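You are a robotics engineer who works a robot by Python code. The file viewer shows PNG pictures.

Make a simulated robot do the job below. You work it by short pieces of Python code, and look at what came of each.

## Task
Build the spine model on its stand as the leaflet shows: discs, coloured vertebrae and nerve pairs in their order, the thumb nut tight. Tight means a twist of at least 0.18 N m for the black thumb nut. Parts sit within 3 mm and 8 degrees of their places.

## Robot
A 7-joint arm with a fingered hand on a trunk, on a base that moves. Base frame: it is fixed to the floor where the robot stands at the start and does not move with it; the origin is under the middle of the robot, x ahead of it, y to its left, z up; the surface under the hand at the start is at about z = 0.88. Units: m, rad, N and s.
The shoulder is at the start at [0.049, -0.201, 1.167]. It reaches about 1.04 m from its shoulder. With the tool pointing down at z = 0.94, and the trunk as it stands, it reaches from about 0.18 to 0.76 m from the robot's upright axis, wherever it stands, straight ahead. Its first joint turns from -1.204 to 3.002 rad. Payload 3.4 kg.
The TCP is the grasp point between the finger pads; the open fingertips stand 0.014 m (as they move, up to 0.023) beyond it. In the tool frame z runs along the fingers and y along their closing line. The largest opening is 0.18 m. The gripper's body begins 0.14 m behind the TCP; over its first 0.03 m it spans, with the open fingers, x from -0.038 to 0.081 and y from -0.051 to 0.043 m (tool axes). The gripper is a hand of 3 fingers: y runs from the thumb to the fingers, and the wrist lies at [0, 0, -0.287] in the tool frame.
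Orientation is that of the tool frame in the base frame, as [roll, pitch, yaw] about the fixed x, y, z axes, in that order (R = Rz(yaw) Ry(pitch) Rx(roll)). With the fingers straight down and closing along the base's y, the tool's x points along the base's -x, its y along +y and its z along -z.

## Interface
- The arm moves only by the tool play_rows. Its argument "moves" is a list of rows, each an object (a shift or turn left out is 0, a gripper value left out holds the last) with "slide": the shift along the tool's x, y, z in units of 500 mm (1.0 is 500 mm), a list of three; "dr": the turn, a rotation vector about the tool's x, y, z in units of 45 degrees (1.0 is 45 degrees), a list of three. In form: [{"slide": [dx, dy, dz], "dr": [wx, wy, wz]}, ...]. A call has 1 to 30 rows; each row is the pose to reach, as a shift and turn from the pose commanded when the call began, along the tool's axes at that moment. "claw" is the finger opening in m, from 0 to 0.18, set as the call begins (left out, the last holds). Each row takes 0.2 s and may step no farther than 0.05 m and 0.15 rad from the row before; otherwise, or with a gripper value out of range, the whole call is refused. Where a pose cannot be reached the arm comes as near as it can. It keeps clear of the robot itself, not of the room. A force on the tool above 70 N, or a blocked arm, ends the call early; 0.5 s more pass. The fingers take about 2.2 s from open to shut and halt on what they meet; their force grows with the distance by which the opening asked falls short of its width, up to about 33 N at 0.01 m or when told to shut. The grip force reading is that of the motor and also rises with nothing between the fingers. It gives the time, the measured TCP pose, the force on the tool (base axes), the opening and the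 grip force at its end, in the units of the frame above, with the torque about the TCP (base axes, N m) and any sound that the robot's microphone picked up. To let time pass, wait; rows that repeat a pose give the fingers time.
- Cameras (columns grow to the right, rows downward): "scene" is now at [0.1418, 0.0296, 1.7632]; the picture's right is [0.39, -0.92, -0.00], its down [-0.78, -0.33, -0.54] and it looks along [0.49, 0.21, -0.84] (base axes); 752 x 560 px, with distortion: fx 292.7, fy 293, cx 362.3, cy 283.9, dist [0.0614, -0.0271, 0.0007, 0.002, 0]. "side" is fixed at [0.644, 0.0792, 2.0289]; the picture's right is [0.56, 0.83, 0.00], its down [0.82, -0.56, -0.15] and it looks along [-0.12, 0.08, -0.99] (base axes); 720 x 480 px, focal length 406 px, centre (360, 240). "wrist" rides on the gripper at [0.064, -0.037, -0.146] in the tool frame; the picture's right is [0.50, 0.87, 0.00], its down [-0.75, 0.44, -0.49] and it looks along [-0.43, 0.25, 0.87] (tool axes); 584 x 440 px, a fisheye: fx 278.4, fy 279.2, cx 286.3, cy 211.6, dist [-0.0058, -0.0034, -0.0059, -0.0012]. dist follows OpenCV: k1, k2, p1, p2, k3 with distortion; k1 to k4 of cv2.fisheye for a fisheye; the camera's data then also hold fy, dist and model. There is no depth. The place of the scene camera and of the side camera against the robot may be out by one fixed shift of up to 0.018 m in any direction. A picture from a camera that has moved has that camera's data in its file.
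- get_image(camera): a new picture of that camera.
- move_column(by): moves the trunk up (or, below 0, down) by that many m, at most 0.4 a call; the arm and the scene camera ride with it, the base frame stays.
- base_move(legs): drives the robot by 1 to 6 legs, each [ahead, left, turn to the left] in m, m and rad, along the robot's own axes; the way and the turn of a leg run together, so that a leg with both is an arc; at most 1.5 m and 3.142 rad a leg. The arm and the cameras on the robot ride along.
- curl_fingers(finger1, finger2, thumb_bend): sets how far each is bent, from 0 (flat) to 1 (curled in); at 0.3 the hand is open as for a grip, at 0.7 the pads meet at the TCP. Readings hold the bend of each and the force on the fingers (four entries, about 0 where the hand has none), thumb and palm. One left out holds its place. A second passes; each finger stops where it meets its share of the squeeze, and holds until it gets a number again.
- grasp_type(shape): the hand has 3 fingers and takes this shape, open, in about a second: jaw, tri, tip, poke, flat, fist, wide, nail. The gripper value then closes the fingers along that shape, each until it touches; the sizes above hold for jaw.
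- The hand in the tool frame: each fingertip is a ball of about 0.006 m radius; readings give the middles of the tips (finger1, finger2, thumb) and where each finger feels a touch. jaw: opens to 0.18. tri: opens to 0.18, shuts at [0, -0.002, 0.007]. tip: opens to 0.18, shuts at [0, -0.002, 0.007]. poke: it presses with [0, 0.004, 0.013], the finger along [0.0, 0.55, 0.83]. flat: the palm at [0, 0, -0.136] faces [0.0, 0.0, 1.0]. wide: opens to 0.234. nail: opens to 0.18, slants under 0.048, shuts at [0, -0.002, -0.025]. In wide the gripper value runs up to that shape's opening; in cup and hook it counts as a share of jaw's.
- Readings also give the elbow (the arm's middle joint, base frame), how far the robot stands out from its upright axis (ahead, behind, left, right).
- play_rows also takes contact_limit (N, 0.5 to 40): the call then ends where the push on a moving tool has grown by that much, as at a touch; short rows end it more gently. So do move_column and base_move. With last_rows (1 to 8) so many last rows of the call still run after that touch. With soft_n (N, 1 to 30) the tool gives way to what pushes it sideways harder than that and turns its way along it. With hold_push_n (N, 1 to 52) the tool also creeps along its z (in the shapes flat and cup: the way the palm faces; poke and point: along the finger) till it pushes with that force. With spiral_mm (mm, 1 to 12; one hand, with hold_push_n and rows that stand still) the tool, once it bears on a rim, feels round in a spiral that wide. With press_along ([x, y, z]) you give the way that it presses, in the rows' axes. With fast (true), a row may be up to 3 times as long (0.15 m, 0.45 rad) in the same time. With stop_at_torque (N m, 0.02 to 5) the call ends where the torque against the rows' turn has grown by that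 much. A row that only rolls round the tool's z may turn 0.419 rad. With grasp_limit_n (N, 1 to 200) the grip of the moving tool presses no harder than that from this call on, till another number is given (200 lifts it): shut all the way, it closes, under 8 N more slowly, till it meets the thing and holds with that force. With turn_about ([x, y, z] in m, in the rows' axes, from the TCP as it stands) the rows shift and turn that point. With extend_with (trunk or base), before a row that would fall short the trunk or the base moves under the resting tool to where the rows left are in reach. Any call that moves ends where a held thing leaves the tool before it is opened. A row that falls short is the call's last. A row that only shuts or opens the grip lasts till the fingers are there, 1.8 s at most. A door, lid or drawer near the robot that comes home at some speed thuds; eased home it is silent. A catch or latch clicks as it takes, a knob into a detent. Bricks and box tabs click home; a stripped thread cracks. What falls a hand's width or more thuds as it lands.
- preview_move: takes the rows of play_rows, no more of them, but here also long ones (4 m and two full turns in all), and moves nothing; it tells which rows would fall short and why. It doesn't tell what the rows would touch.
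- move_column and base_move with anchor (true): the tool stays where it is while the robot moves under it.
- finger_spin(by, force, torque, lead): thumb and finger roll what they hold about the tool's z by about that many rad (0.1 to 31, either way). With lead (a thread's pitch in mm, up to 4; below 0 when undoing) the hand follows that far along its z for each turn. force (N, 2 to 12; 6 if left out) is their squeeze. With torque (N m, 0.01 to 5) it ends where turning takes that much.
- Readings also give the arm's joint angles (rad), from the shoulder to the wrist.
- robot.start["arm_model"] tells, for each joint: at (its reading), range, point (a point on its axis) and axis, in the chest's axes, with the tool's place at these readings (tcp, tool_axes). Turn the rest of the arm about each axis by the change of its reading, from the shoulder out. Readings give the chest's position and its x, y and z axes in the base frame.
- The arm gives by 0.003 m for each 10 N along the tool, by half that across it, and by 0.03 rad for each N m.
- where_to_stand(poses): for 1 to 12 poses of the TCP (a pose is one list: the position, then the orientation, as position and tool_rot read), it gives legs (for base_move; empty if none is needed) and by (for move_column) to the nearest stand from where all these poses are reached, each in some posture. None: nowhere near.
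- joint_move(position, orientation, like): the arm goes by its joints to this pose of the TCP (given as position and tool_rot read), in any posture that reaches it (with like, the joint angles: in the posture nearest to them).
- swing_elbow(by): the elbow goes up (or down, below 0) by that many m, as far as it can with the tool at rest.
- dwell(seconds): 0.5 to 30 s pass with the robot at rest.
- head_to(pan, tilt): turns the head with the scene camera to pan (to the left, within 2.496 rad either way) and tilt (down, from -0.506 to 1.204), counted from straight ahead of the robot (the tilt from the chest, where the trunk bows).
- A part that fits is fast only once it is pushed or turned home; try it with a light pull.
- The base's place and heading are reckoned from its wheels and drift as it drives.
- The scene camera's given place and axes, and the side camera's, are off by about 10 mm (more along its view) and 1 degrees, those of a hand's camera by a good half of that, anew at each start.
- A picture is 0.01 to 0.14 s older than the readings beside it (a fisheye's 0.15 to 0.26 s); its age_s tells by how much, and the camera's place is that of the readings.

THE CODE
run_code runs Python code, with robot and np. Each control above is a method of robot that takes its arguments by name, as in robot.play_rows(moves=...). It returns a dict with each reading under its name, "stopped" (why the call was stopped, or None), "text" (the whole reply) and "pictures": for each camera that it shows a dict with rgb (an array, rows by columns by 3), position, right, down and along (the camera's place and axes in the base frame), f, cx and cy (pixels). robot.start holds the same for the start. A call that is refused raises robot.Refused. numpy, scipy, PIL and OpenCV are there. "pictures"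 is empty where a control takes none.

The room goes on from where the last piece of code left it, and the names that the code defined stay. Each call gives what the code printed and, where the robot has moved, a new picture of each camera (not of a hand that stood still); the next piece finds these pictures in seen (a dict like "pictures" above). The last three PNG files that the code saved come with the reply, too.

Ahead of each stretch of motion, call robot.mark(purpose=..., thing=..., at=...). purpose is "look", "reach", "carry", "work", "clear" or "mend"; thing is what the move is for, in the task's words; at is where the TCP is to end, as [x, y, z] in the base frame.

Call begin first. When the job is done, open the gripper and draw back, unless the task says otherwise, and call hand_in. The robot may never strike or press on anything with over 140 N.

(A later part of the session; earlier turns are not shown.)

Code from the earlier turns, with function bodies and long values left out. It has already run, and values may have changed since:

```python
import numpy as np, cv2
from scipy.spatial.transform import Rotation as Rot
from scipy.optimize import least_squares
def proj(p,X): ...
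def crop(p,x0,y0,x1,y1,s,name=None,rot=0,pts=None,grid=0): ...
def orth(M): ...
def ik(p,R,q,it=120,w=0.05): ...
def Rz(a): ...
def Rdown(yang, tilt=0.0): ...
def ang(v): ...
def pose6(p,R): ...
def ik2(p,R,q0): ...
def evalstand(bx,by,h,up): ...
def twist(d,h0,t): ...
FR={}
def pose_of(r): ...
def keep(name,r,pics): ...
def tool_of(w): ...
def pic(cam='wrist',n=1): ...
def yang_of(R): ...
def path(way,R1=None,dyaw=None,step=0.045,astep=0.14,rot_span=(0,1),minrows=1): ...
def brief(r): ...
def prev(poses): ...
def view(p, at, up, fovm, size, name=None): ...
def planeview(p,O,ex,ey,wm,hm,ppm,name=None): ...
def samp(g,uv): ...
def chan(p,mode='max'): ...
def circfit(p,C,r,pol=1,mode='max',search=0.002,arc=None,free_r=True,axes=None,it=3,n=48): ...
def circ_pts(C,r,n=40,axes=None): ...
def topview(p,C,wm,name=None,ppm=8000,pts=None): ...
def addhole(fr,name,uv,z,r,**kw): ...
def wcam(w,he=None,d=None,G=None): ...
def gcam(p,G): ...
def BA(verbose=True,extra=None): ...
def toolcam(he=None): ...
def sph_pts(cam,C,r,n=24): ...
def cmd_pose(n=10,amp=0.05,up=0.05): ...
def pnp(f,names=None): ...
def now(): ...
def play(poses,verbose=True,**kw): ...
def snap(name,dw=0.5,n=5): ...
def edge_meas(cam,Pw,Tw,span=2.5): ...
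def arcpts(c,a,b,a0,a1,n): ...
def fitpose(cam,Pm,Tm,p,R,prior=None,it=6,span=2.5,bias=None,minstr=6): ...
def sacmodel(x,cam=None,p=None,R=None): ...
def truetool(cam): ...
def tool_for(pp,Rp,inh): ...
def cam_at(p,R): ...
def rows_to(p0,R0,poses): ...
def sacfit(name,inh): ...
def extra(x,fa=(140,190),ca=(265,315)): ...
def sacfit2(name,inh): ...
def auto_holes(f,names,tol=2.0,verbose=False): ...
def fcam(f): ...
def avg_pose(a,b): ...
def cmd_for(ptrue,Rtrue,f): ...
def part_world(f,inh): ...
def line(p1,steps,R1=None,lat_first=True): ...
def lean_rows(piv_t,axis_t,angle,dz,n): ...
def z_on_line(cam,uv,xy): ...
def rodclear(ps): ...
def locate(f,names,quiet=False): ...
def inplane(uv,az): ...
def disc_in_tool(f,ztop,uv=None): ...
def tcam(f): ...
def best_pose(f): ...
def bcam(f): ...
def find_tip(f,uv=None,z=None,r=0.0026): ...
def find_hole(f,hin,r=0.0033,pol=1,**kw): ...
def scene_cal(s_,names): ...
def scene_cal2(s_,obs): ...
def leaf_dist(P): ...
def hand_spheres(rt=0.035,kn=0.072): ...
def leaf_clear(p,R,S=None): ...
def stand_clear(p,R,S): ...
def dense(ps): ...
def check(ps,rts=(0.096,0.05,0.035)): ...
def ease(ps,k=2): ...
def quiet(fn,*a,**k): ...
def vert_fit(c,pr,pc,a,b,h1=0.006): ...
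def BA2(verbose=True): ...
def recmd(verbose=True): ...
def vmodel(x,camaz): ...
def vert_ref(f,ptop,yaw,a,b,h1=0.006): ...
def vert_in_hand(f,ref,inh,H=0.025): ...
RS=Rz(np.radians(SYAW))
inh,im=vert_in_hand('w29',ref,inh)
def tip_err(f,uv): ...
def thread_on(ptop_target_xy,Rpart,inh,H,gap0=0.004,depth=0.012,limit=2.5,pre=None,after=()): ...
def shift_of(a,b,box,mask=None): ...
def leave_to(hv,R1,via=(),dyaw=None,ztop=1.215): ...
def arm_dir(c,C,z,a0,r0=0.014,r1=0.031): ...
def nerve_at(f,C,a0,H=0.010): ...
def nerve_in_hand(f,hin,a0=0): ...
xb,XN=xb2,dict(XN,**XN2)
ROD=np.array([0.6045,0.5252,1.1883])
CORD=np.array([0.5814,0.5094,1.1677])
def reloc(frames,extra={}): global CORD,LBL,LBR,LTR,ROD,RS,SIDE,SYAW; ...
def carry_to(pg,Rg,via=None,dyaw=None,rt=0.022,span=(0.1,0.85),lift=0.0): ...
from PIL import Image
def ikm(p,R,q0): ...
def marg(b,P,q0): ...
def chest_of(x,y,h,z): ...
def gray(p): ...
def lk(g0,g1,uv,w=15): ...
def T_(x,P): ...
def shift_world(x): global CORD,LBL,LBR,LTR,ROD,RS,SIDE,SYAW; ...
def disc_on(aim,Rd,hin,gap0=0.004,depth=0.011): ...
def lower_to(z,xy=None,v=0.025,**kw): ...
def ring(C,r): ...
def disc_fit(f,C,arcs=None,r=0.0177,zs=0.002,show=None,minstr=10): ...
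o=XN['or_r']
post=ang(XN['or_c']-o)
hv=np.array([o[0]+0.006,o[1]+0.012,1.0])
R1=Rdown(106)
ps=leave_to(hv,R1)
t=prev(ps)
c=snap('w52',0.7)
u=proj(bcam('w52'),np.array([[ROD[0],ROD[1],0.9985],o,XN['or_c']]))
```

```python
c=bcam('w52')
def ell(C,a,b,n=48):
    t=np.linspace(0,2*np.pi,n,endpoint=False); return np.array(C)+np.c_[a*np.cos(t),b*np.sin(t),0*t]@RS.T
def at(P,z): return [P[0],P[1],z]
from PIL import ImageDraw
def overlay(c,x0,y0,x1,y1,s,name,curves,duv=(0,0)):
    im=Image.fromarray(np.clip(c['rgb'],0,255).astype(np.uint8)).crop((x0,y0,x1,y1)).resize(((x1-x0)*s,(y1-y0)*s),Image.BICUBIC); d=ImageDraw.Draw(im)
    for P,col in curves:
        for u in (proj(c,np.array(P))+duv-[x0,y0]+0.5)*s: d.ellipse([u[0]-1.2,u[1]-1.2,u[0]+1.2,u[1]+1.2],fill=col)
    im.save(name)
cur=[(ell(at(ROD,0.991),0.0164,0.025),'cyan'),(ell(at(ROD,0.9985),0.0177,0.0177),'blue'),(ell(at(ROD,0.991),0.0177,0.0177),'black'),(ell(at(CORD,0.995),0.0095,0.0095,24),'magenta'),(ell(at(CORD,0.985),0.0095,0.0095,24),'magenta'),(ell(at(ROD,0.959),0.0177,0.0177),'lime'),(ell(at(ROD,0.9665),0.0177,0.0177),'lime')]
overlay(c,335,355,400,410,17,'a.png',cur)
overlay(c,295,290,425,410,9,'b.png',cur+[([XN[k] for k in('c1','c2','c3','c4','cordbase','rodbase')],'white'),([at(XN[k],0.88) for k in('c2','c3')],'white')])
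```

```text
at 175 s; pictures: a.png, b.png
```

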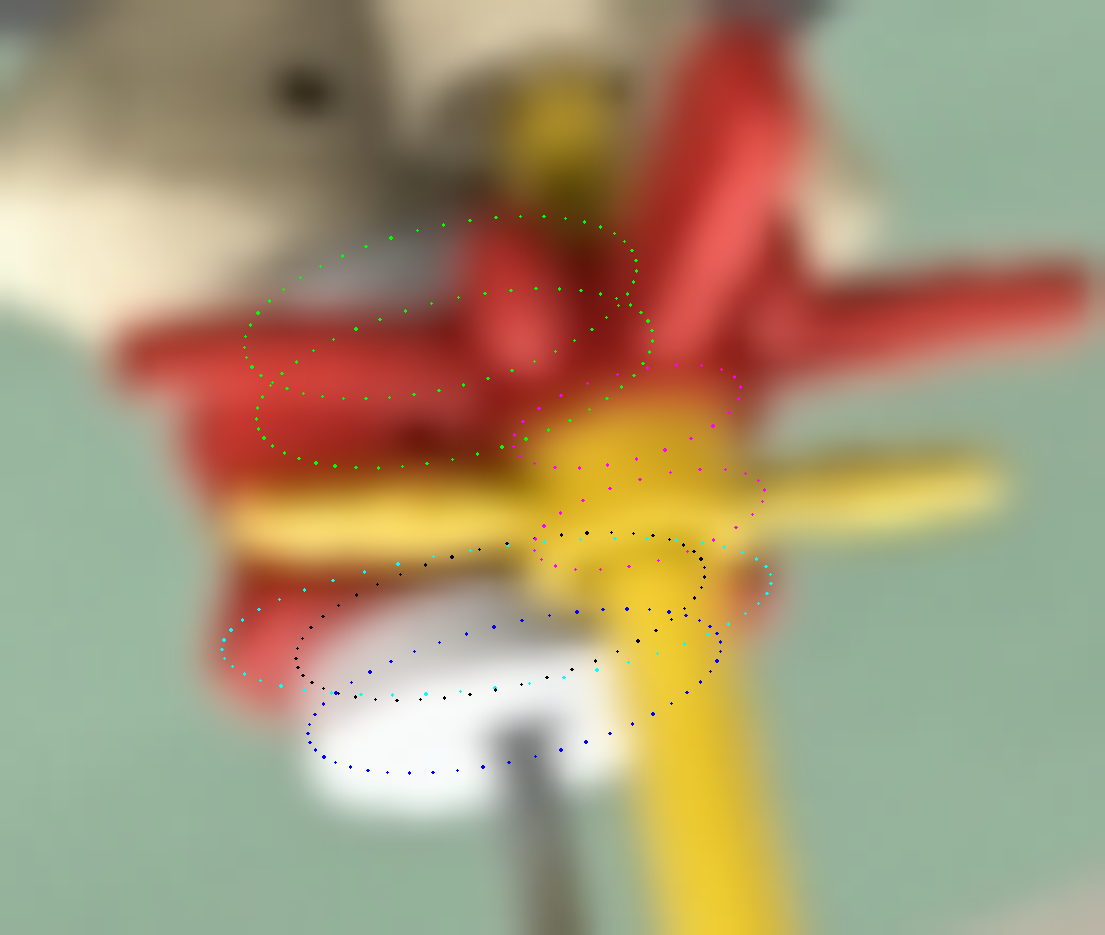

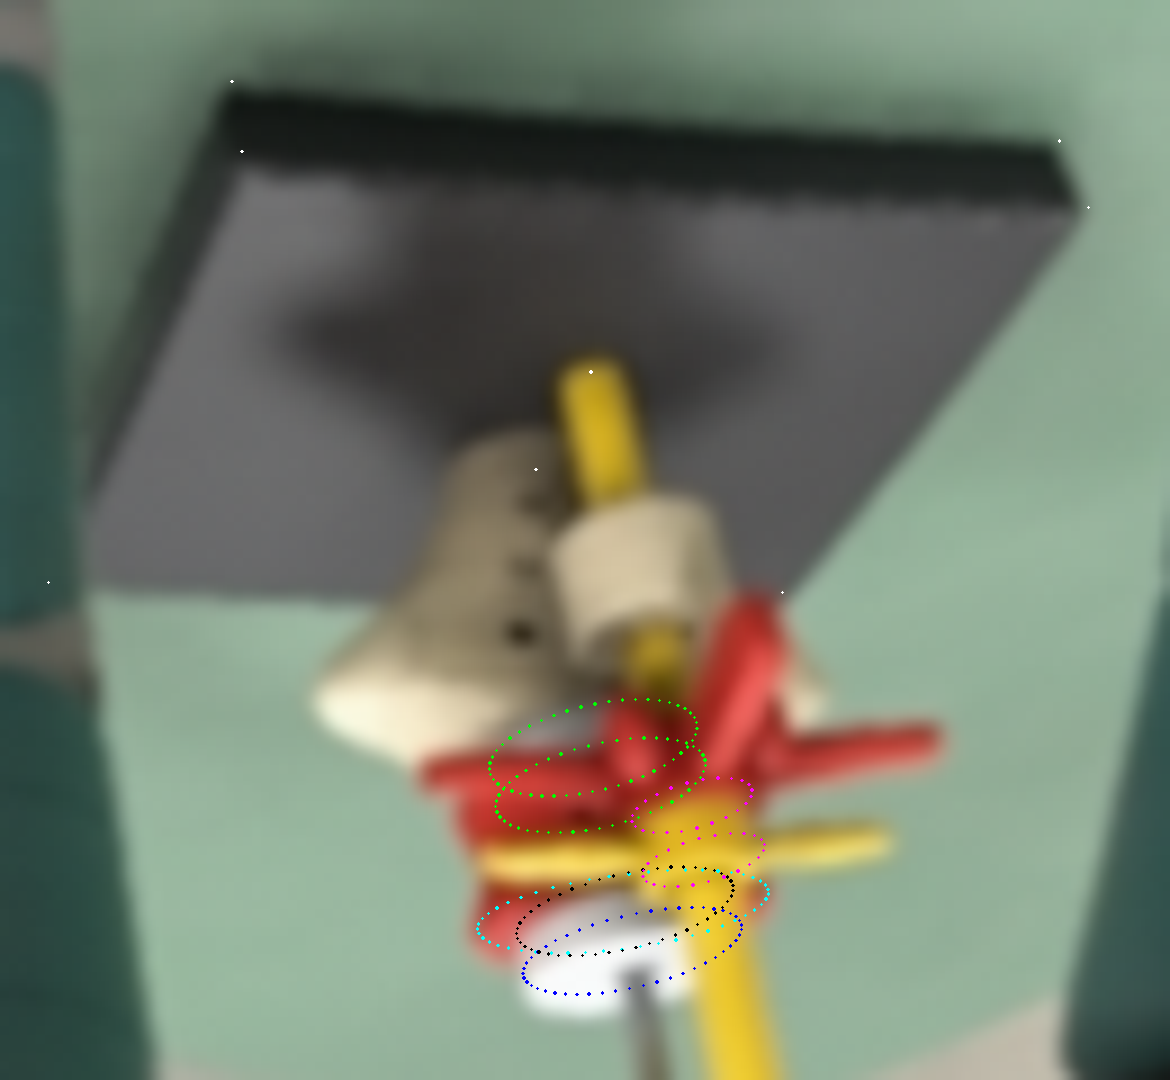

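```python
c=bcam('w52'); rgb=c['rgb'].astype(float)
np.set_printoptions(linewidth=250)
for ch,nm in enumerate('RGB'):
    print(nm); print('    ',np.arange(345,368))
    for v in range(384,406): print(v,np.round(rgb[v,345:368,ch]).astype(int))
```

```text
R
     [345 346 347 348 349 350 351 352 353 354 355 356 357 358 359 360 361 362 363 364 365 366 367]
384 [170 177 179 193 206 204 198 197 198 199 201 206 214 216 212 206 205 204 199 194 190 194 205]
385 [164 171 180 201 223 232 232 234 235 236 237 239 243 243 239 236 237 236 233 228 221 217 218]
386 [159 167 179 198 220 236 242 245 246 244 242 244 246 246 245 242 240 235 227 221 217 219 227]
387 [157 165 174 181 189 203 213 218 219 215 212 213 215 215 213 209 200 188 176 171 182 210 231]
388 [156 164 171 168 160 163 170 174 174 170 167 166 163 160 157 153 148 142 137 139 163 203 226]
389 [157 165 171 165 155 154 159 159 156 152 146 142 141 141 146 149 151 152 151 150 165 195 214]
390 [159 166 171 166 162 172 182 183 177 169 163 164 167 171 174 176 173 169 162 157 161 175 186]
391 [160 168 172 170 176 193 203 200 192 186 185 188 192 194 190 187 182 175 166 159 154 153 157]
392 [162 171 175 179 193 209 214 207 201 201 202 206 207 204 197 192 187 181 174 169 163 159 161]
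393 [161 171 179 188 208 218 217 212 210 211 211 211 211 208 203 201 198 195 194 195 195 195 200]
394 [161 171 182 196 212 217 215 215 217 216 213 212 212 213 215 217 219 222 225 229 230 230 231]
395 [159 168 182 197 206 208 208 214 220 219 215 216 222 228 235 239 241 243 245 245 243 240 238]
396 [157 162 172 185 195 197 198 208 218 221 222 229 237 244 247 248 248 248 245 237 229 223 225]
397 [154 156 161 170 178 183 186 195 214 228 236 244 247 248 249 248 248 244 228 204 185 179 195]
398 [151 152 154 158 162 166 169 183 213 238 247 249 249 249 248 248 247 238 208 166 137 141 180]
399 [150 151 151 153 153 154 158 176 210 239 248 249 249 248 249 248 248 241 212 163 126 128 172]
400 [150 150 150 150 150 150 152 169 200 230 245 247 248 248 248 248 247 244 220 172 130 121 156]
401 [150 150 149 149 149 149 150 159 181 209 227 235 237 240 243 243 239 232 210 171 132 117 134]
402 [150 149 149 149 149 149 149 152 161 177 192 200 205 211 216 215 208 200 184 158 132 118 122]
403 [151 150 150 149 149 149 149 149 150 154 160 165 167 170 173 172 169 165 159 146 132 123 120]
404 [151 149 149 149 149 149 149 148 148 148 149 149 150 150 150 150 151 151 151 144 135 126 121]
405 [149 149 148 149 148 148 148 148 148 147 147 148 148 148 148 148 148 149 150 146 137 127 120]
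G
     [345 346 347 348 349 350 351 352 353 354 355 356 357 358 359 360 361 362 363 364 365 366 367]
384 [170 149 124 124 137 140 140 143 148 152 156 163 171 173 168 165 166 167 164 158 154 156 164]
385 [177 164 149 154 173 185 191 198 202 204 204 207 211 210 206 203 205 205 202 195 185 179 178]
386 [180 173 163 162 175 191 203 211 215 213 211 212 214 215 213 211 209 204 196 187 182 183 189]
387 [181 177 165 145 136 145 158 170 174 171 167 170 173 175 175 173 165 155 144 138 149 175 196]
388 [182 178 160 125  91  83  91 100 104 101 101 103 106 110 112 114 114 111 109 112 135 174 195]
389 [183 176 155 112  70  53  54  58  59  60  62  68  77  89 104 115 125 131 134 133 146 172 186]
390 [183 173 146 102  64  57  62  66  67  70  79  96 114 132 145 155 158 159 154 148 149 159 166]
391 [182 170 137  94  67  69  79  82  87  99 118 140 159 171 175 177 175 170 162 154 148 145 144]
392 [181 166 132  93  78  84  92  99 113 136 158 177 188 192 189 187 183 178 172 166 160 155 155]
393 [180 164 132 100  93  96 104 119 143 168 185 196 201 201 199 197 195 193 193 194 194 194 198]
394 [180 168 143 119 108 106 113 137 167 188 198 203 206 209 212 215 217 220 226 230 231 231 231]
395 [182 175 161 143 127 117 124 151 181 198 204 210 218 226 233 239 241 243 246 246 245 242 240]
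396 [183 179 173 163 150 140 142 164 190 207 215 225 235 243 247 249 249 249 246 239 231 225 226]
397 [182 181 178 174 168 163 163 176 201 220 232 242 248 249 250 250 250 246 230 206 186 181 197]
398 [181 180 179 178 177 174 173 185 213 237 247 249 251 251 250 250 249 240 210 168 139 143 182]
399 [180 180 179 179 178 177 177 190 219 243 249 250 250 250 251 251 250 244 214 165 128 131 175]
400 [179 179 179 178 178 177 177 188 214 239 249 250 250 251 250 251 251 247 224 176 133 124 160]
401 [179 179 178 178 178 177 177 182 200 223 237 244 245 246 248 248 247 240 218 177 137 121 140]
402 [179 178 178 178 178 177 177 178 184 196 208 215 219 224 228 228 222 213 196 167 138 122 128]
403 [180 179 178 178 178 178 177 176 176 178 183 186 188 189 193 192 189 185 176 159 140 127 126]
404 [179 178 178 177 178 178 177 176 176 175 176 175 175 175 175 175 176 176 172 159 143 130 125]
405 [178 177 177 177 176 177 177 176 176 176 176 176 176 176 175 176 176 176 173 162 145 130 122]
B
     [345 346 347 348 349 350 351 352 353 354 355 356 357 358 359 360 361 362 363 364 365 366 367]
384 [149 126  92  75  70  61  55  55  57  58  57  60  65  65  59  54  56  56  52  44  35  30  30]
385 [154 138 112  96  93  91  90  94  96  95  93  93  94  91  85  82  83  83  80  72  59  47  40]
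386 [156 146 127 107  99 102 107 112 114 111 107 106 106 104 100  98  97  94  86  76  64  54  52]
387 [158 153 134 103  79  77  84  93  96  92  88  87  88  88  87  86  82  76  66  56  52  60  67]
388 [159 155 136  97  56  42  44  51  54  52  51  52  52  55  58  63  66  68  67  62  67  80  81]
389 [160 154 134  93  50  32  31  33  34  35  37  43  52  64  79  92 105 114 116 107 102 103  96]
390 [159 152 127  87  52  45  51  54  56  59  68  85 104 121 135 146 150 152 146 134 123 116 106]
391 [159 149 120  81  58  62  72  76  81  93 113 134 153 165 170 171 169 164 157 147 135 122 112]
392 [158 145 115  80  70  78  87  95 109 132 154 173 184 187 185 182 178 172 167 160 153 146 141]
393 [157 144 115  88  85  90  99 114 139 164 181 192 197 197 195 193 191 189 189 189 190 190 193]
394 [158 148 126 106  98  99 107 132 163 184 194 199 202 206 209 212 215 218 223 227 229 230 230]
395 [159 154 142 127 114 107 116 145 176 194 201 207 215 224 232 237 240 242 244 245 244 242 239]
396 [160 157 152 144 134 126 131 156 184 203 212 223 233 242 247 249 249 249 246 238 231 225 227]
397 [160 158 156 153 149 146 147 165 193 216 230 241 247 249 250 250 250 245 230 206 187 181 197]
398 [158 158 157 156 155 154 155 170 204 232 245 249 251 251 250 250 249 240 210 168 139 143 182]
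399 [157 157 157 158 156 155 158 175 209 238 248 250 250 250 251 251 250 243 214 165 128 130 174]
400 [157 157 157 156 156 155 157 171 202 232 247 249 250 251 250 250 250 246 222 175 131 122 157]
401 [156 156 156 155 155 155 156 164 185 213 230 238 241 244 246 246 243 235 214 173 134 117 134]
402 [156 155 156 155 155 155 155 157 166 182 196 204 209 215 221 220 213 204 188 160 132 116 119]
403 [157 156 156 156 156 155 155 154 155 159 165 170 172 174 179 178 174 170 162 148 131 118 114]
404 [157 156 156 155 156 155 155 154 153 154 155 154 155 155 156 156 157 156 154 145 132 118 112]
405 [155 155 155 155 154 155 155 154 153 153 154 154 153 153 154 154 154 154 153 146 131 116 107]
at 175 s; pictures: none, as the robot has not moved
```

```python
ref=vert_ref('w52',XN['or_r']+[0.001,0.001,0],1.8,0.016,0.024)
x=ref['x']; pt,Rt=tool_of(FR['w52']['pics']['wrist']); print(best_pose('w52')[0]-pt)
def grip_off(a,b,rt=0.006):
    t=np.linspace(0,2*np.pi,720); E=np.c_[a*np.cos(t),b*np.sin(t)]
    def reach(c0,az):
        u=np.array([np.cos(az),np.sin(az)]); s=np.linspace(0.012,0.04,561); d=np.linalg.norm(c0+s[:,None,None]*u-E[None],axis=2).min(1); return s[np.where(d<=rt)[0].max()]
    os_=np.linspace(0,0.005,26); df=[reach(np.array([o_,0]),np.pi)-reach(np.array([o_,0]),np.radians(60)) for o_ in os_]
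    o_=np.interp(0,df,os_); return o_,reach(np.array([o_,0]),np.pi)
print(grip_off(0.0164,0.025),grip_off(x[3],x[4]))
c=wcam(FR['w52']['pics']['wrist']); crop(c,225,95,335,200,9,'a.png',pts=proj(c,ref['p']+ref['P']@Rz(x[2]).T))
```

```text
ref [0.4624 0.2162 0.912 ] yaw 2.4 a b ro h1 [16.2374 24.2414 13.6289  6.4443] res 0.13 117
[-0.0007 -0.0001 -0.0002]
(np.float64(0.0031142857142857135), np.float64(0.025500000000000002)) (np.float64(0.0029428571428571433), np.float64(0.02515))
at 175 s; pictures: a.png
```

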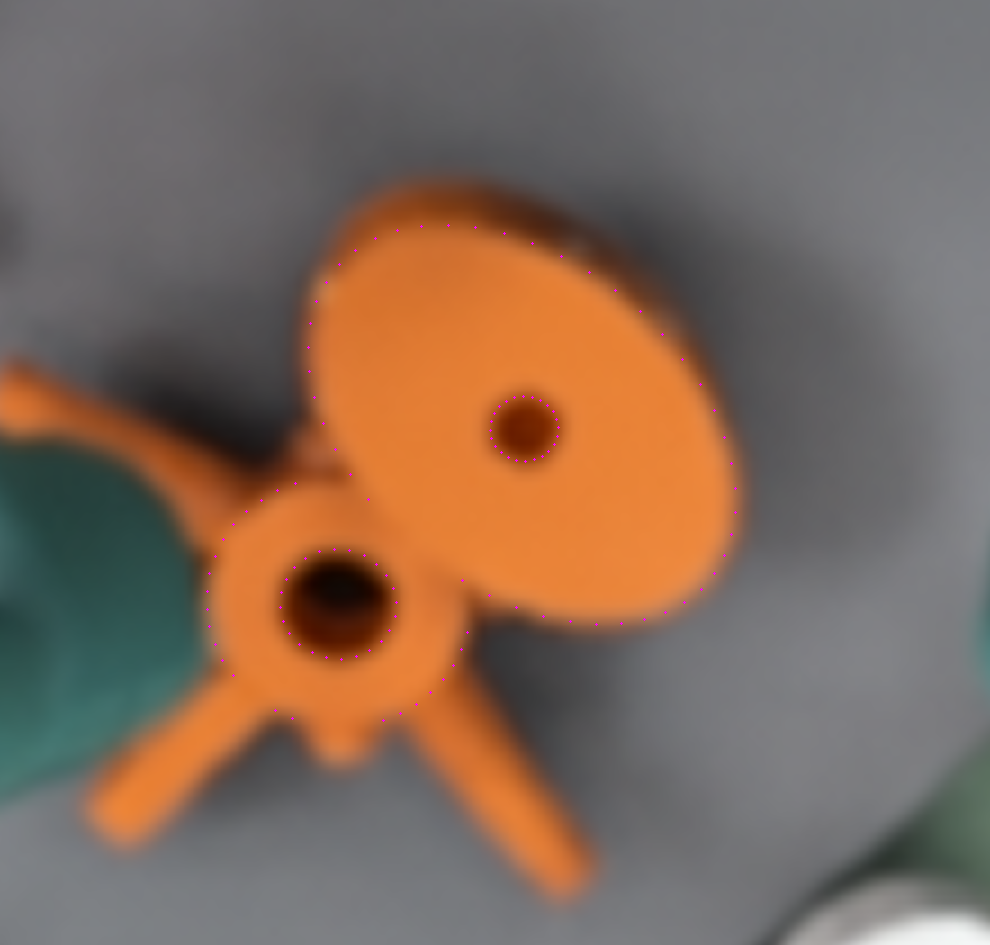

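```python
def vert_down(ref,f,dy,claw=0.054,zt=0.003,off=None):
    x=ref['x']; pt,Rt=tool_of(FR[f]['pics']['wrist']); p=ref['p']+(best_pose(f)[0]-pt)*[1,1,0]
    o_=grip_off(x[3],x[4])[0] if off is None else off
    g=p+Rz(x[2])@[o_,0,0]-[0,0,zt]; Rg=Rdown(np.degrees(x[2])+dy)
    ps=ease(path([g+[0,0,0.035],g+[0,0,0.012]],Rg,step=0.028,rot_span=(0,0.7)),1); ps+= [(g+[0,0,0.005],Rg),(g+[0,0,0.0015],Rg),(g,Rg)]
    t=prev(ps); assert 'every row' in t,t
    return play(ps,claw=claw),g
r,g=vert_down(ref,'w52',120)
c=snap('w53',0.5)
ref2=vert_ref('w53',ref['p'],np.degrees(x[2]),x[3],x[4]); print('in tool',ref2['inh'][0]*1e3,'rel',(ref2['p']-tool_of(FR['w53']['pics']['wrist'])[0])*1e3)
crop(c,200,120,380,290,6,'a.png',pts=proj(c,ref2['p']+ref2['P']@Rz(ref2['x'][2]).T))
```

```text
t 177.3 stop: None | p [0.464  0.2168 0.908 ] yang 122.3 z [-0.0047  0.0037 -1.    ] F [0.1, -0.5, 0.3] M [-0.02, 0.03, 0.0] gap 0.0524 ff 0.0 [0.0, 0.0, 0.0, 0.1, 0.0, 0.1] q [0.26, 1.927, -1.026, 2.337, 1.278, -0.798, -0.478]
w53 cam-cmd [-0.1606 -0.9    -0.0817] [ 4.8671  3.7524 -0.9722] read-cmd [-0.7335  0.6582 -1.0759] ['mean force: [0.11, 0.27, 0.09]']
ref [0.4614 0.2153 0.912 ] yaw 2.0 a b ro h1 [16.1716 24.2247 13.6236  5.7767] res 0.11 111
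in tool [ 2.6132  1.5837 -3.0706] rel [-3.0436 -0.075   3.0817]
at 178 s; pictures: scene, wrist, side, a.png
```

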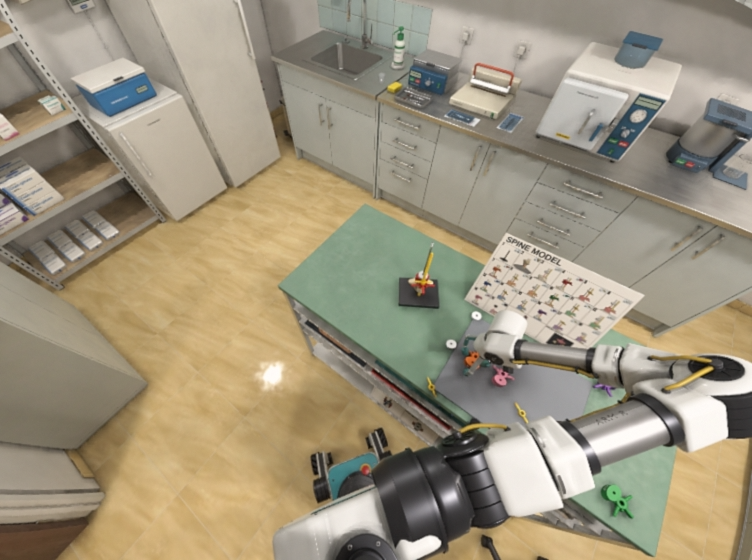

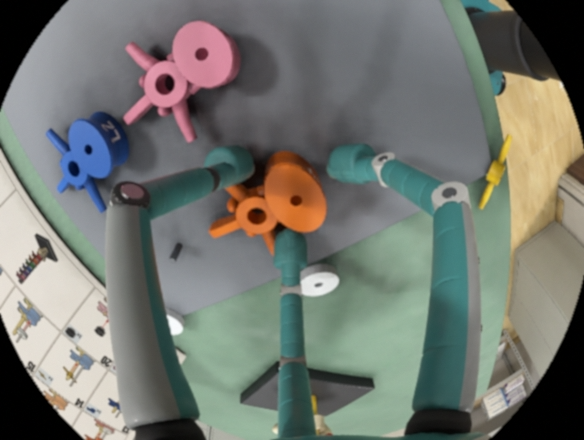

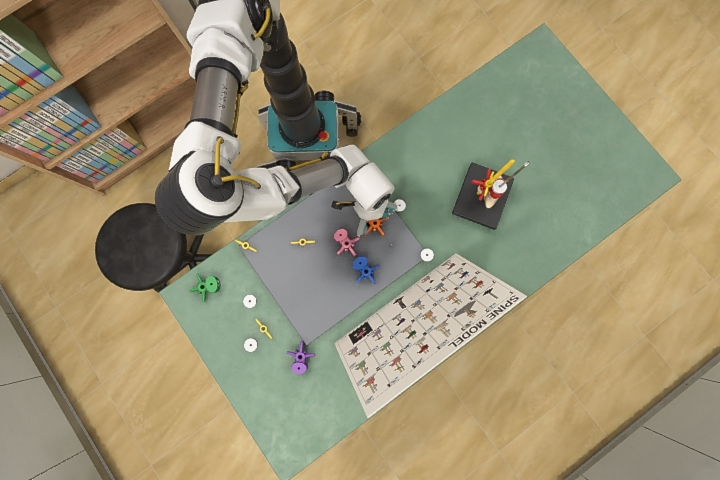

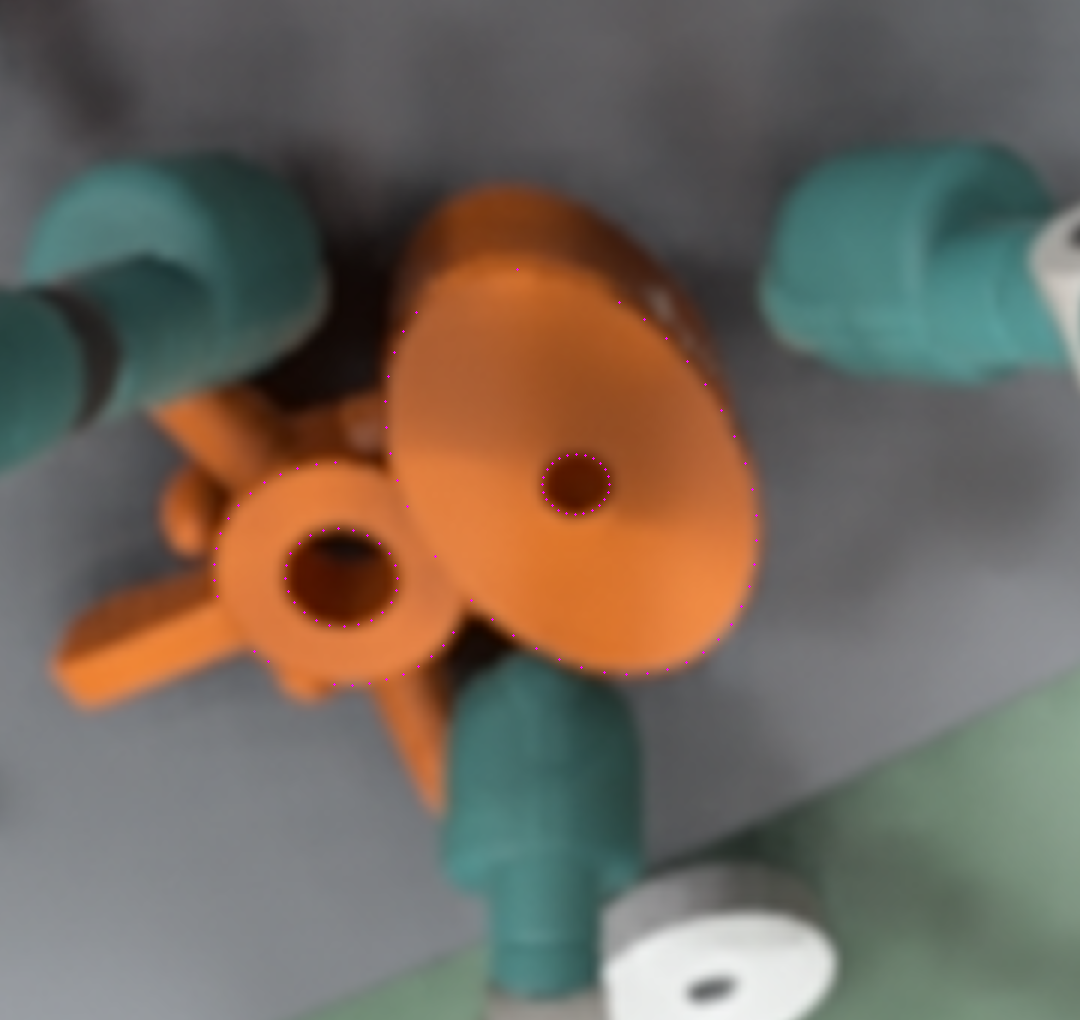

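```python
r=play([now()]*3,claw=0,grasp_limit_n=6)
print(r['text'].split('\n')[9:12])
robot.mark(purpose='carry',thing='orange vertebra',at=[float(ROD[0]),float(ROD[1]),1.06])
if r['finger_gap']>0.025:
    r=play(line(now()[0],[-0.003,-0.005,-0.007,-0.008]))
    c=snap('w54',0.0)
    inh,im=vert_in_hand('w54',ref2,ref2['inh']); im.save('a.png')
```

```text
t 179.3 stop: None | p [0.464  0.2169 0.9079] yang 122.3 z [-0.0047  0.0037 -1.    ] F [0.4, -0.2, -0.2] M [0.02, 0.02, 0.0] gap 0.0365 ff 5.4 [5.0, 4.5, 0.1, 0.0, 4.6, 0.0] q [0.26, 1.925, -1.026, 2.337, 1.278, -0.798, -0.476]
   > mean force: [0.14, -0.27, 0.03]
   > touch: [[0.0169, 0.01, 0.007], [-0.0172, 0.011, 0.0075], [0.0012, -0.0187, 0.0073]]
['bend: [0.62, 0.62, 0.62]', 'finger forces: [5.0, 4.5, 0.1, 0.0, 4.6, 0.0]', 'fingertips: [[0.0199, 0.0114, 0.0073], [-0.0214, 0.0119, 0.0079], [0.0002, -0.0233, 0.0064]]']
t 180.6 stop: None | p [0.463  0.2168 0.9322] yang 122.3 z [-0.003   0.0047 -1.    ] F [0.1, 0.4, -1.1] M [-0.02, 0.01, 0.01] gap 0.036 ff 6.1 [5.4, 4.6, 0.0, 0.1, 4.5, 0.0] q [0.279, 1.976, -0.997, 2.368, 1.344, -0.812, -0.506]
   > touch: [[0.0177, 0.01, 0.007], [-0.0165, 0.0106, 0.0074], [0.0011, -0.0193, 0.007]]
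w54 cam-cmd [-1.2313  0.0138  0.0323] [ 4.2111  2.0554 -0.6827] read-cmd [-1.6335  0.5582  0.2241] []
in hand [ 2.56    1.8447 -2.8405] shift [-0.0866  0.2533 -0.2286] turn [-0.2569  0.3695 -0.3687] res 0.09 sd [0.0998 0.0795 0.244  3.3572 4.0887 2.3283]
Traceback (most recent call last):
  File "code105", line 7, in <module>
    inh,im=vert_in_hand('w54',ref2,ref2['inh']); im.save('a.png')
                                                 ^^^^^^^
AttributeError: 'numpy.ndarray' object has no attribute 'save'. Did you mean: 'ravel'?
at 181 s; pictures: scene, wrist, side
```

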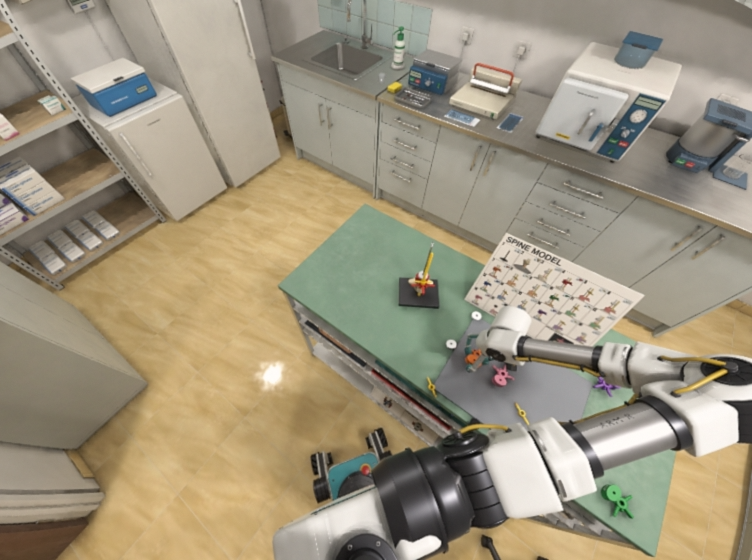

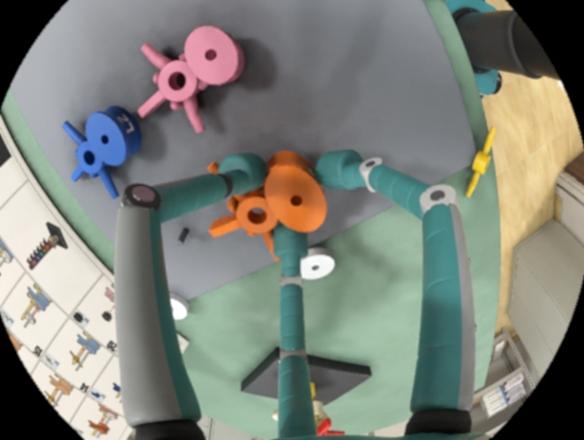

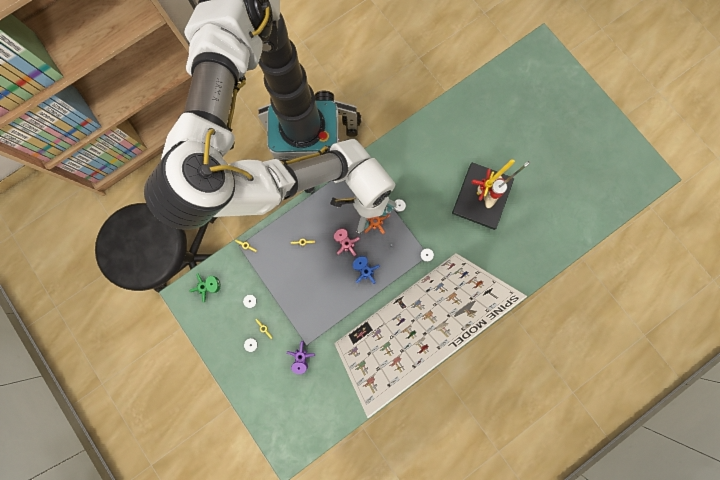

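```python
H=0.025
pg,Rg=tool_for([ROD[0],ROD[1],ROD[2]+H+0.013],RS,inh); print(pg,yang_of(Rg),Rg[:,2])
p0=now()[0]; hv=pg+[-0.008,-0.036,0]
ps=carry_to(hv,Rg,via=[p0+[0.015,0.025,0.09],[0.52,0.33,1.17],[0.565,0.42,pg[2]+0.002]],span=(0.08,0.92))
r=play(ps)
c=snap('w55',0.8)
inh,im=vert_in_hand('w55',ref2,inh)
u=proj(bcam('w55'),np.array([ROD,CORD])); print(u)
crop(c,200,80,380,260,6,'a.png',pts=u)
```

```text
[0.6001 0.5231 1.2231] -24.806302430435522 [ 0.003  -0.0094 -1.    ]
23 every row is in reach
 r 0.022 stand 0.028 leaf 0.2065
t 185.7 stop: None | p [0.5922 0.4874 1.2228] yang -24.9 z [-0.0007 -0.003  -1.    ] F [-0.3, 0.0, 0.5] M [0.0, -0.02, 0.01] gap 0.0359 ff 6.2 [5.6, 4.8, 0.1, 0.0, 4.2, 0.1] q [-0.569, 2.349, 0.456, 1.52, 2.222, -1.379, 1.717]
   > touch: [[0.0167, 0.0105, 0.0066], [-0.0158, 0.012, 0.0071], [0.0012, -0.0194, 0.0067]]
w55 cam-cmd [-0.8459 -0.3488 -0.7671] [-3.3468 -1.9569  1.8204] read-cmd [ 0.1986  0.1754 -0.0588] ['mean force: [-0.1, -0.06, -0.48]']
in hand [ 2.423   2.3685 -2.2626] shift [-0.2348  0.7774 -0.8033] turn [-0.9646 -0.4977  0.4621] res 0.16 sd [0.152  0.1085 0.3511 4.5733 5.2147 2.853 ]
[[311.4289 127.3314]
 [275.6772 138.6902]]
at 186 s; pictures: scene, wrist, side, a.png
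```

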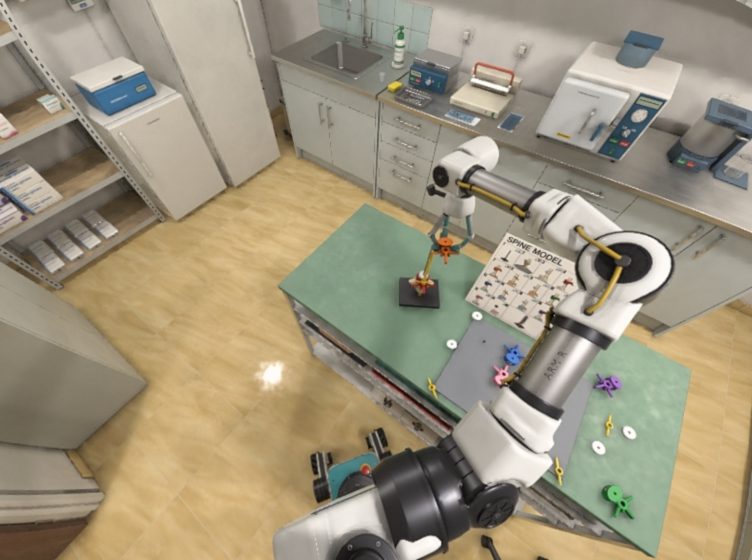

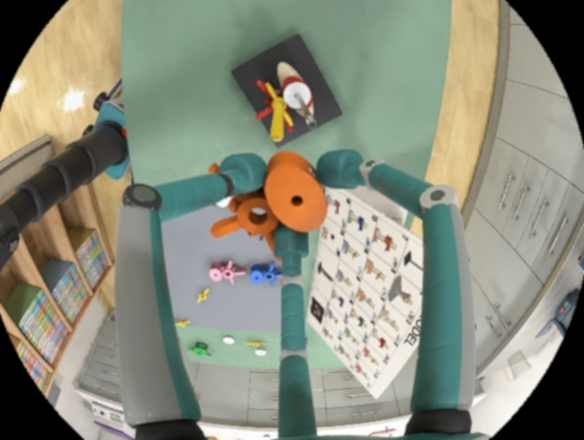

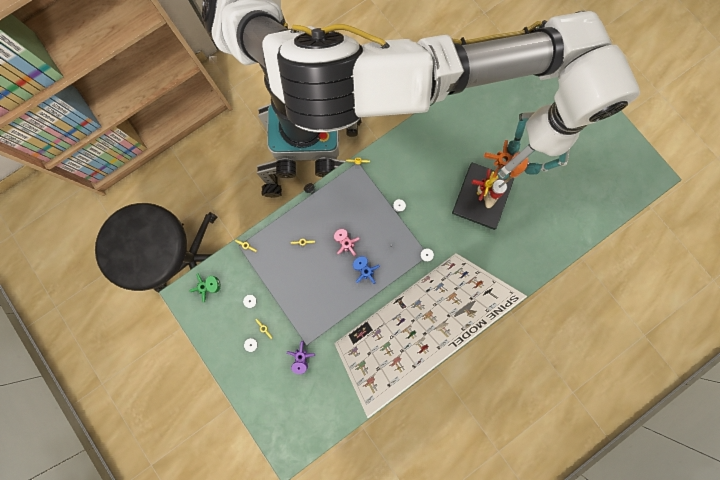

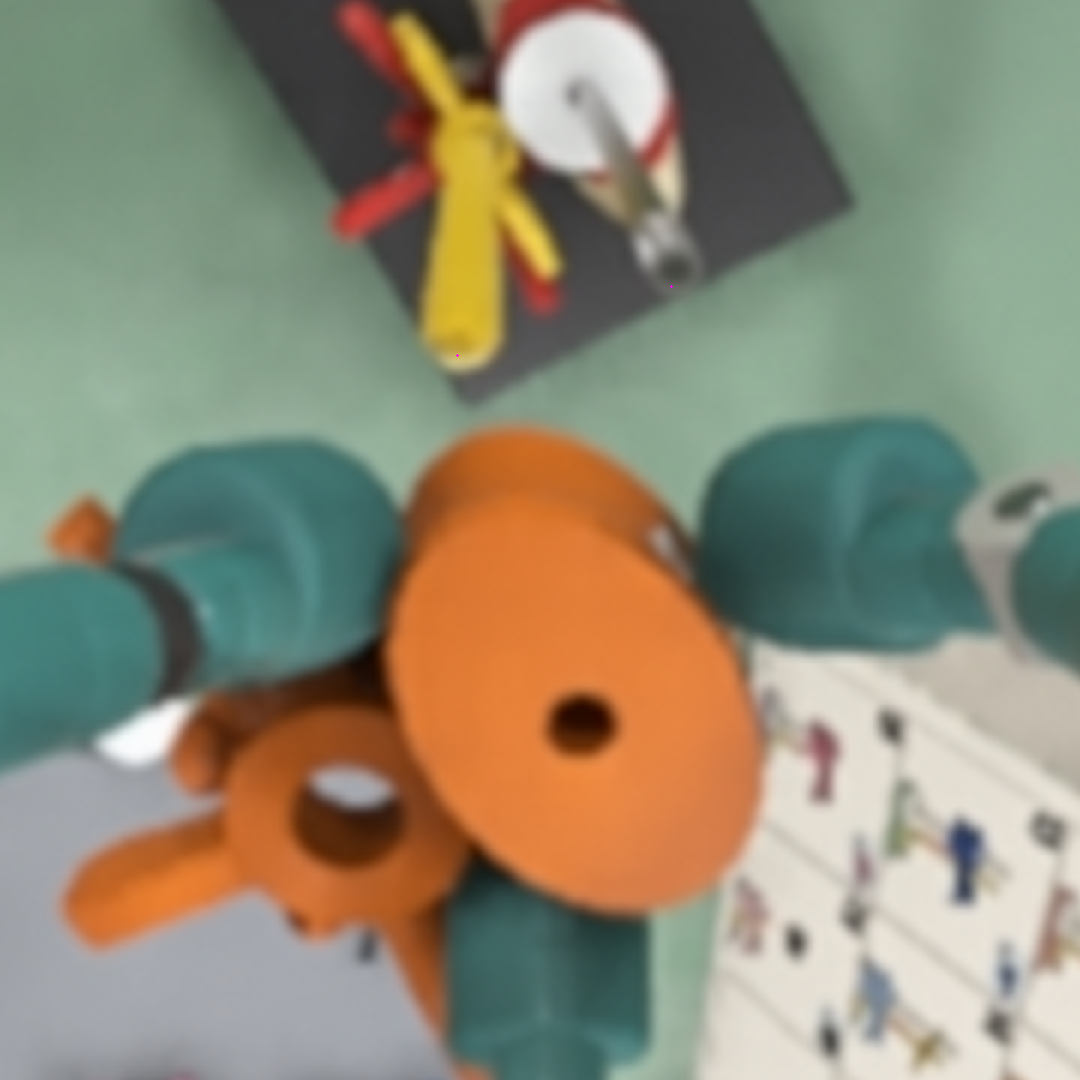

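```python
e=tip_err('w55',[312.2,124.2])
def soften(inh,ref,k=0.5):
    p0_,R0_=ref['inh']; d=Rot.from_matrix(R0_.T@inh[1]).as_rotvec(); d[:2]*=k
    return inh[0],R0_@Rot.from_rotvec(d).as_matrix()
inh2=soften(inh,ref2)
aim=ROD+0.75*e
r=thread_on(aim,RS,inh2,H,gap0=0.004,depth=0.011,limit=2.0)
c=snap('w56',0)
inh,im=vert_in_hand('w56',ref2,inh)
u=proj(bcam('w56'),np.array([ROD+e,CORD+e])); print(u)
crop(c,200,110,380,270,6,'a.png',pts=u)
```

```text
tip seen, in commanded coordinates, minus ROD [0.7278 2.3053 0.    ]
t 190.7 stop: None | p [0.6002 0.5246 1.2009] yang -25.7 z [ 0.0136 -0.0032 -0.9999] F [0.6, 0.0, -0.8] M [0.06, 0.01, 0.01] gap 0.0357 ff 5.9 [6.0, 4.9, 0.0, 0.1, 4.1, 0.0] q [-0.71, 2.377, 0.562, 1.438, 2.18, -1.365, 1.754]
   > touch: [[0.0167, 0.0109, 0.0069], [-0.0166, 0.012, 0.0073], [0.001, -0.0188, 0.0075]]
w56 cam-cmd [ 1.7256 -1.8157  1.2652] [ 1.9398 -1.6626 -0.7378] read-cmd [-0.0356 -0.6554  0.7066] []
in hand [ 2.595   2.4476 -2.62  ] shift [-0.4219  0.7571 -0.4453] turn [-0.873  -0.4913  0.6121] res 0.14 sd [0.1191 0.0971 0.2969 5.1233 5.4753 3.0174]
[[294.2013 187.3057]
 [259.2853 193.2113]]
at 191 s; pictures: scene, wrist, side, a.png
```

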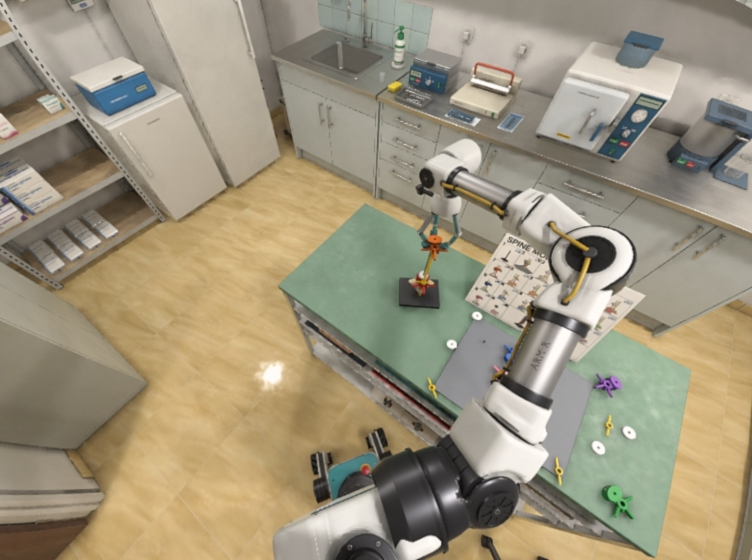

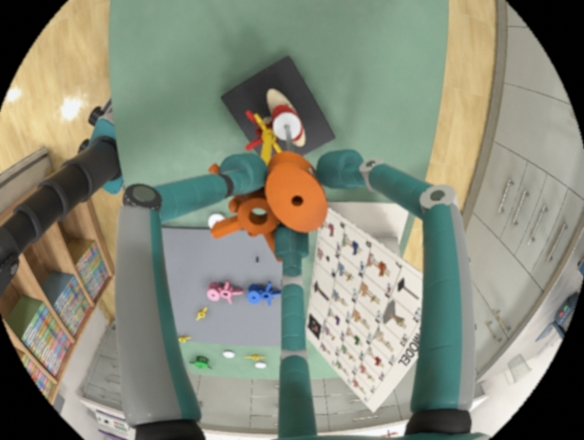

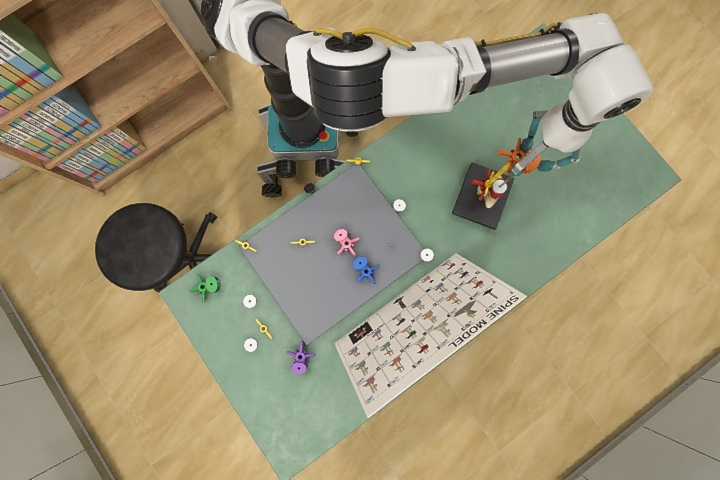

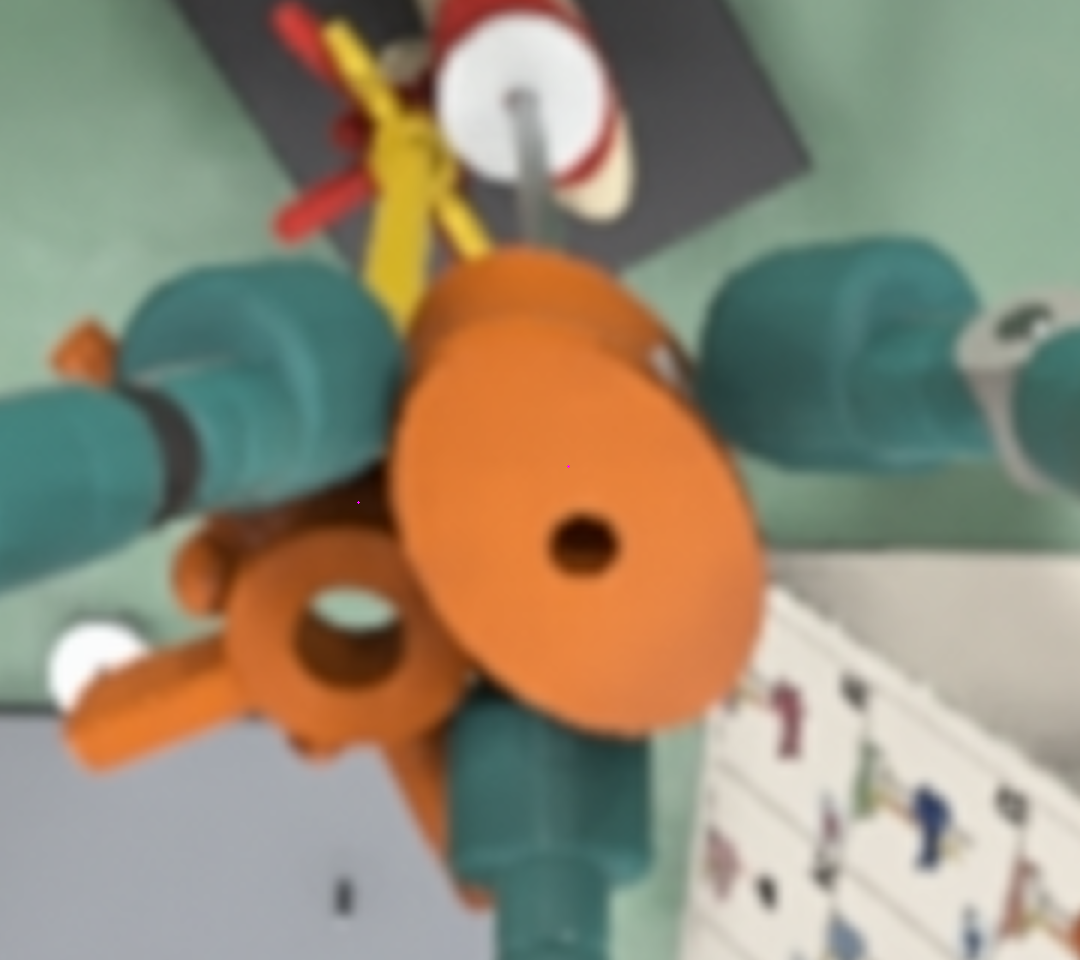

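```python
r=play(line(now()[0],[0.004]*10),contact_limit=3)
if not r['stopped']:
    c=snap('w57',0); inh,im=vert_in_hand('w57',ref2,inh); crop(c,200,110,380,270,6,'a.png')
    sh=ref2['inh'][1].T@(inh[0]-ref2['inh'][0])
    if abs(sh[2])<0.003: r=lower_to(1.058); c=snap('w58',0); crop(c,200,110,380,270,6,'b.png')
```

```text
t 193.3 stop: None | p [0.6005 0.5256 1.1614] yang -25.7 z [ 0.0136 -0.0032 -0.9999] F [0.4, 0.4, -0.5] M [0.02, 0.02, 0.01] gap 0.0353 ff 5.9 [6.3, 5.2, 0.0, 0.0, 4.5, 0.0] q [-0.754, 2.361, 0.543, 1.48, 2.15, -1.288, 1.775]
   > touch: [[0.0173, 0.0117, 0.0065], [-0.0171, 0.012, 0.0071], [0.0012, -0.0188, 0.0073]]
w57 cam-cmd [ 0.8892 -1.8503  0.6755] [ 1.6969 -0.6726 -0.6293] read-cmd [0.2644 0.3446 1.2066] []
in hand [ 2.7235  2.3483 -2.8788] shift [-0.4818  0.6053 -0.1871] turn [-1.1606 -1.0812  0.2622] res 0.34 sd [0.1294 0.0962 0.2984 5.6511 5.9419 3.0602]
t 195.1 stop: None | p [0.6007 0.5259 1.0574] yang -25.7 z [ 0.0136 -0.0032 -0.9999] F [0.2, -0.2, -0.6] M [0.05, 0.01, -0.02] gap 0.035 ff 5.7 [5.9, 5.0, 0.0, 0.0, 4.0, 0.0] q [-0.899, 2.346, 0.506, 1.532, 2.079, -1.098, 1.817]
   > touch: [[0.0169, 0.0106, 0.0082], [-0.0166, 0.0122, 0.0074], [0.0009, -0.0182, 0.0069]]
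w58 cam-cmd [ 0.0132 -0.1253  0.0468] [ 1.8953  0.264  -1.1544] read-cmd [ 0.4644  0.6446 -0.6   ] []
at 195 s; pictures: scene, wrist, side, a.png, b.png
```

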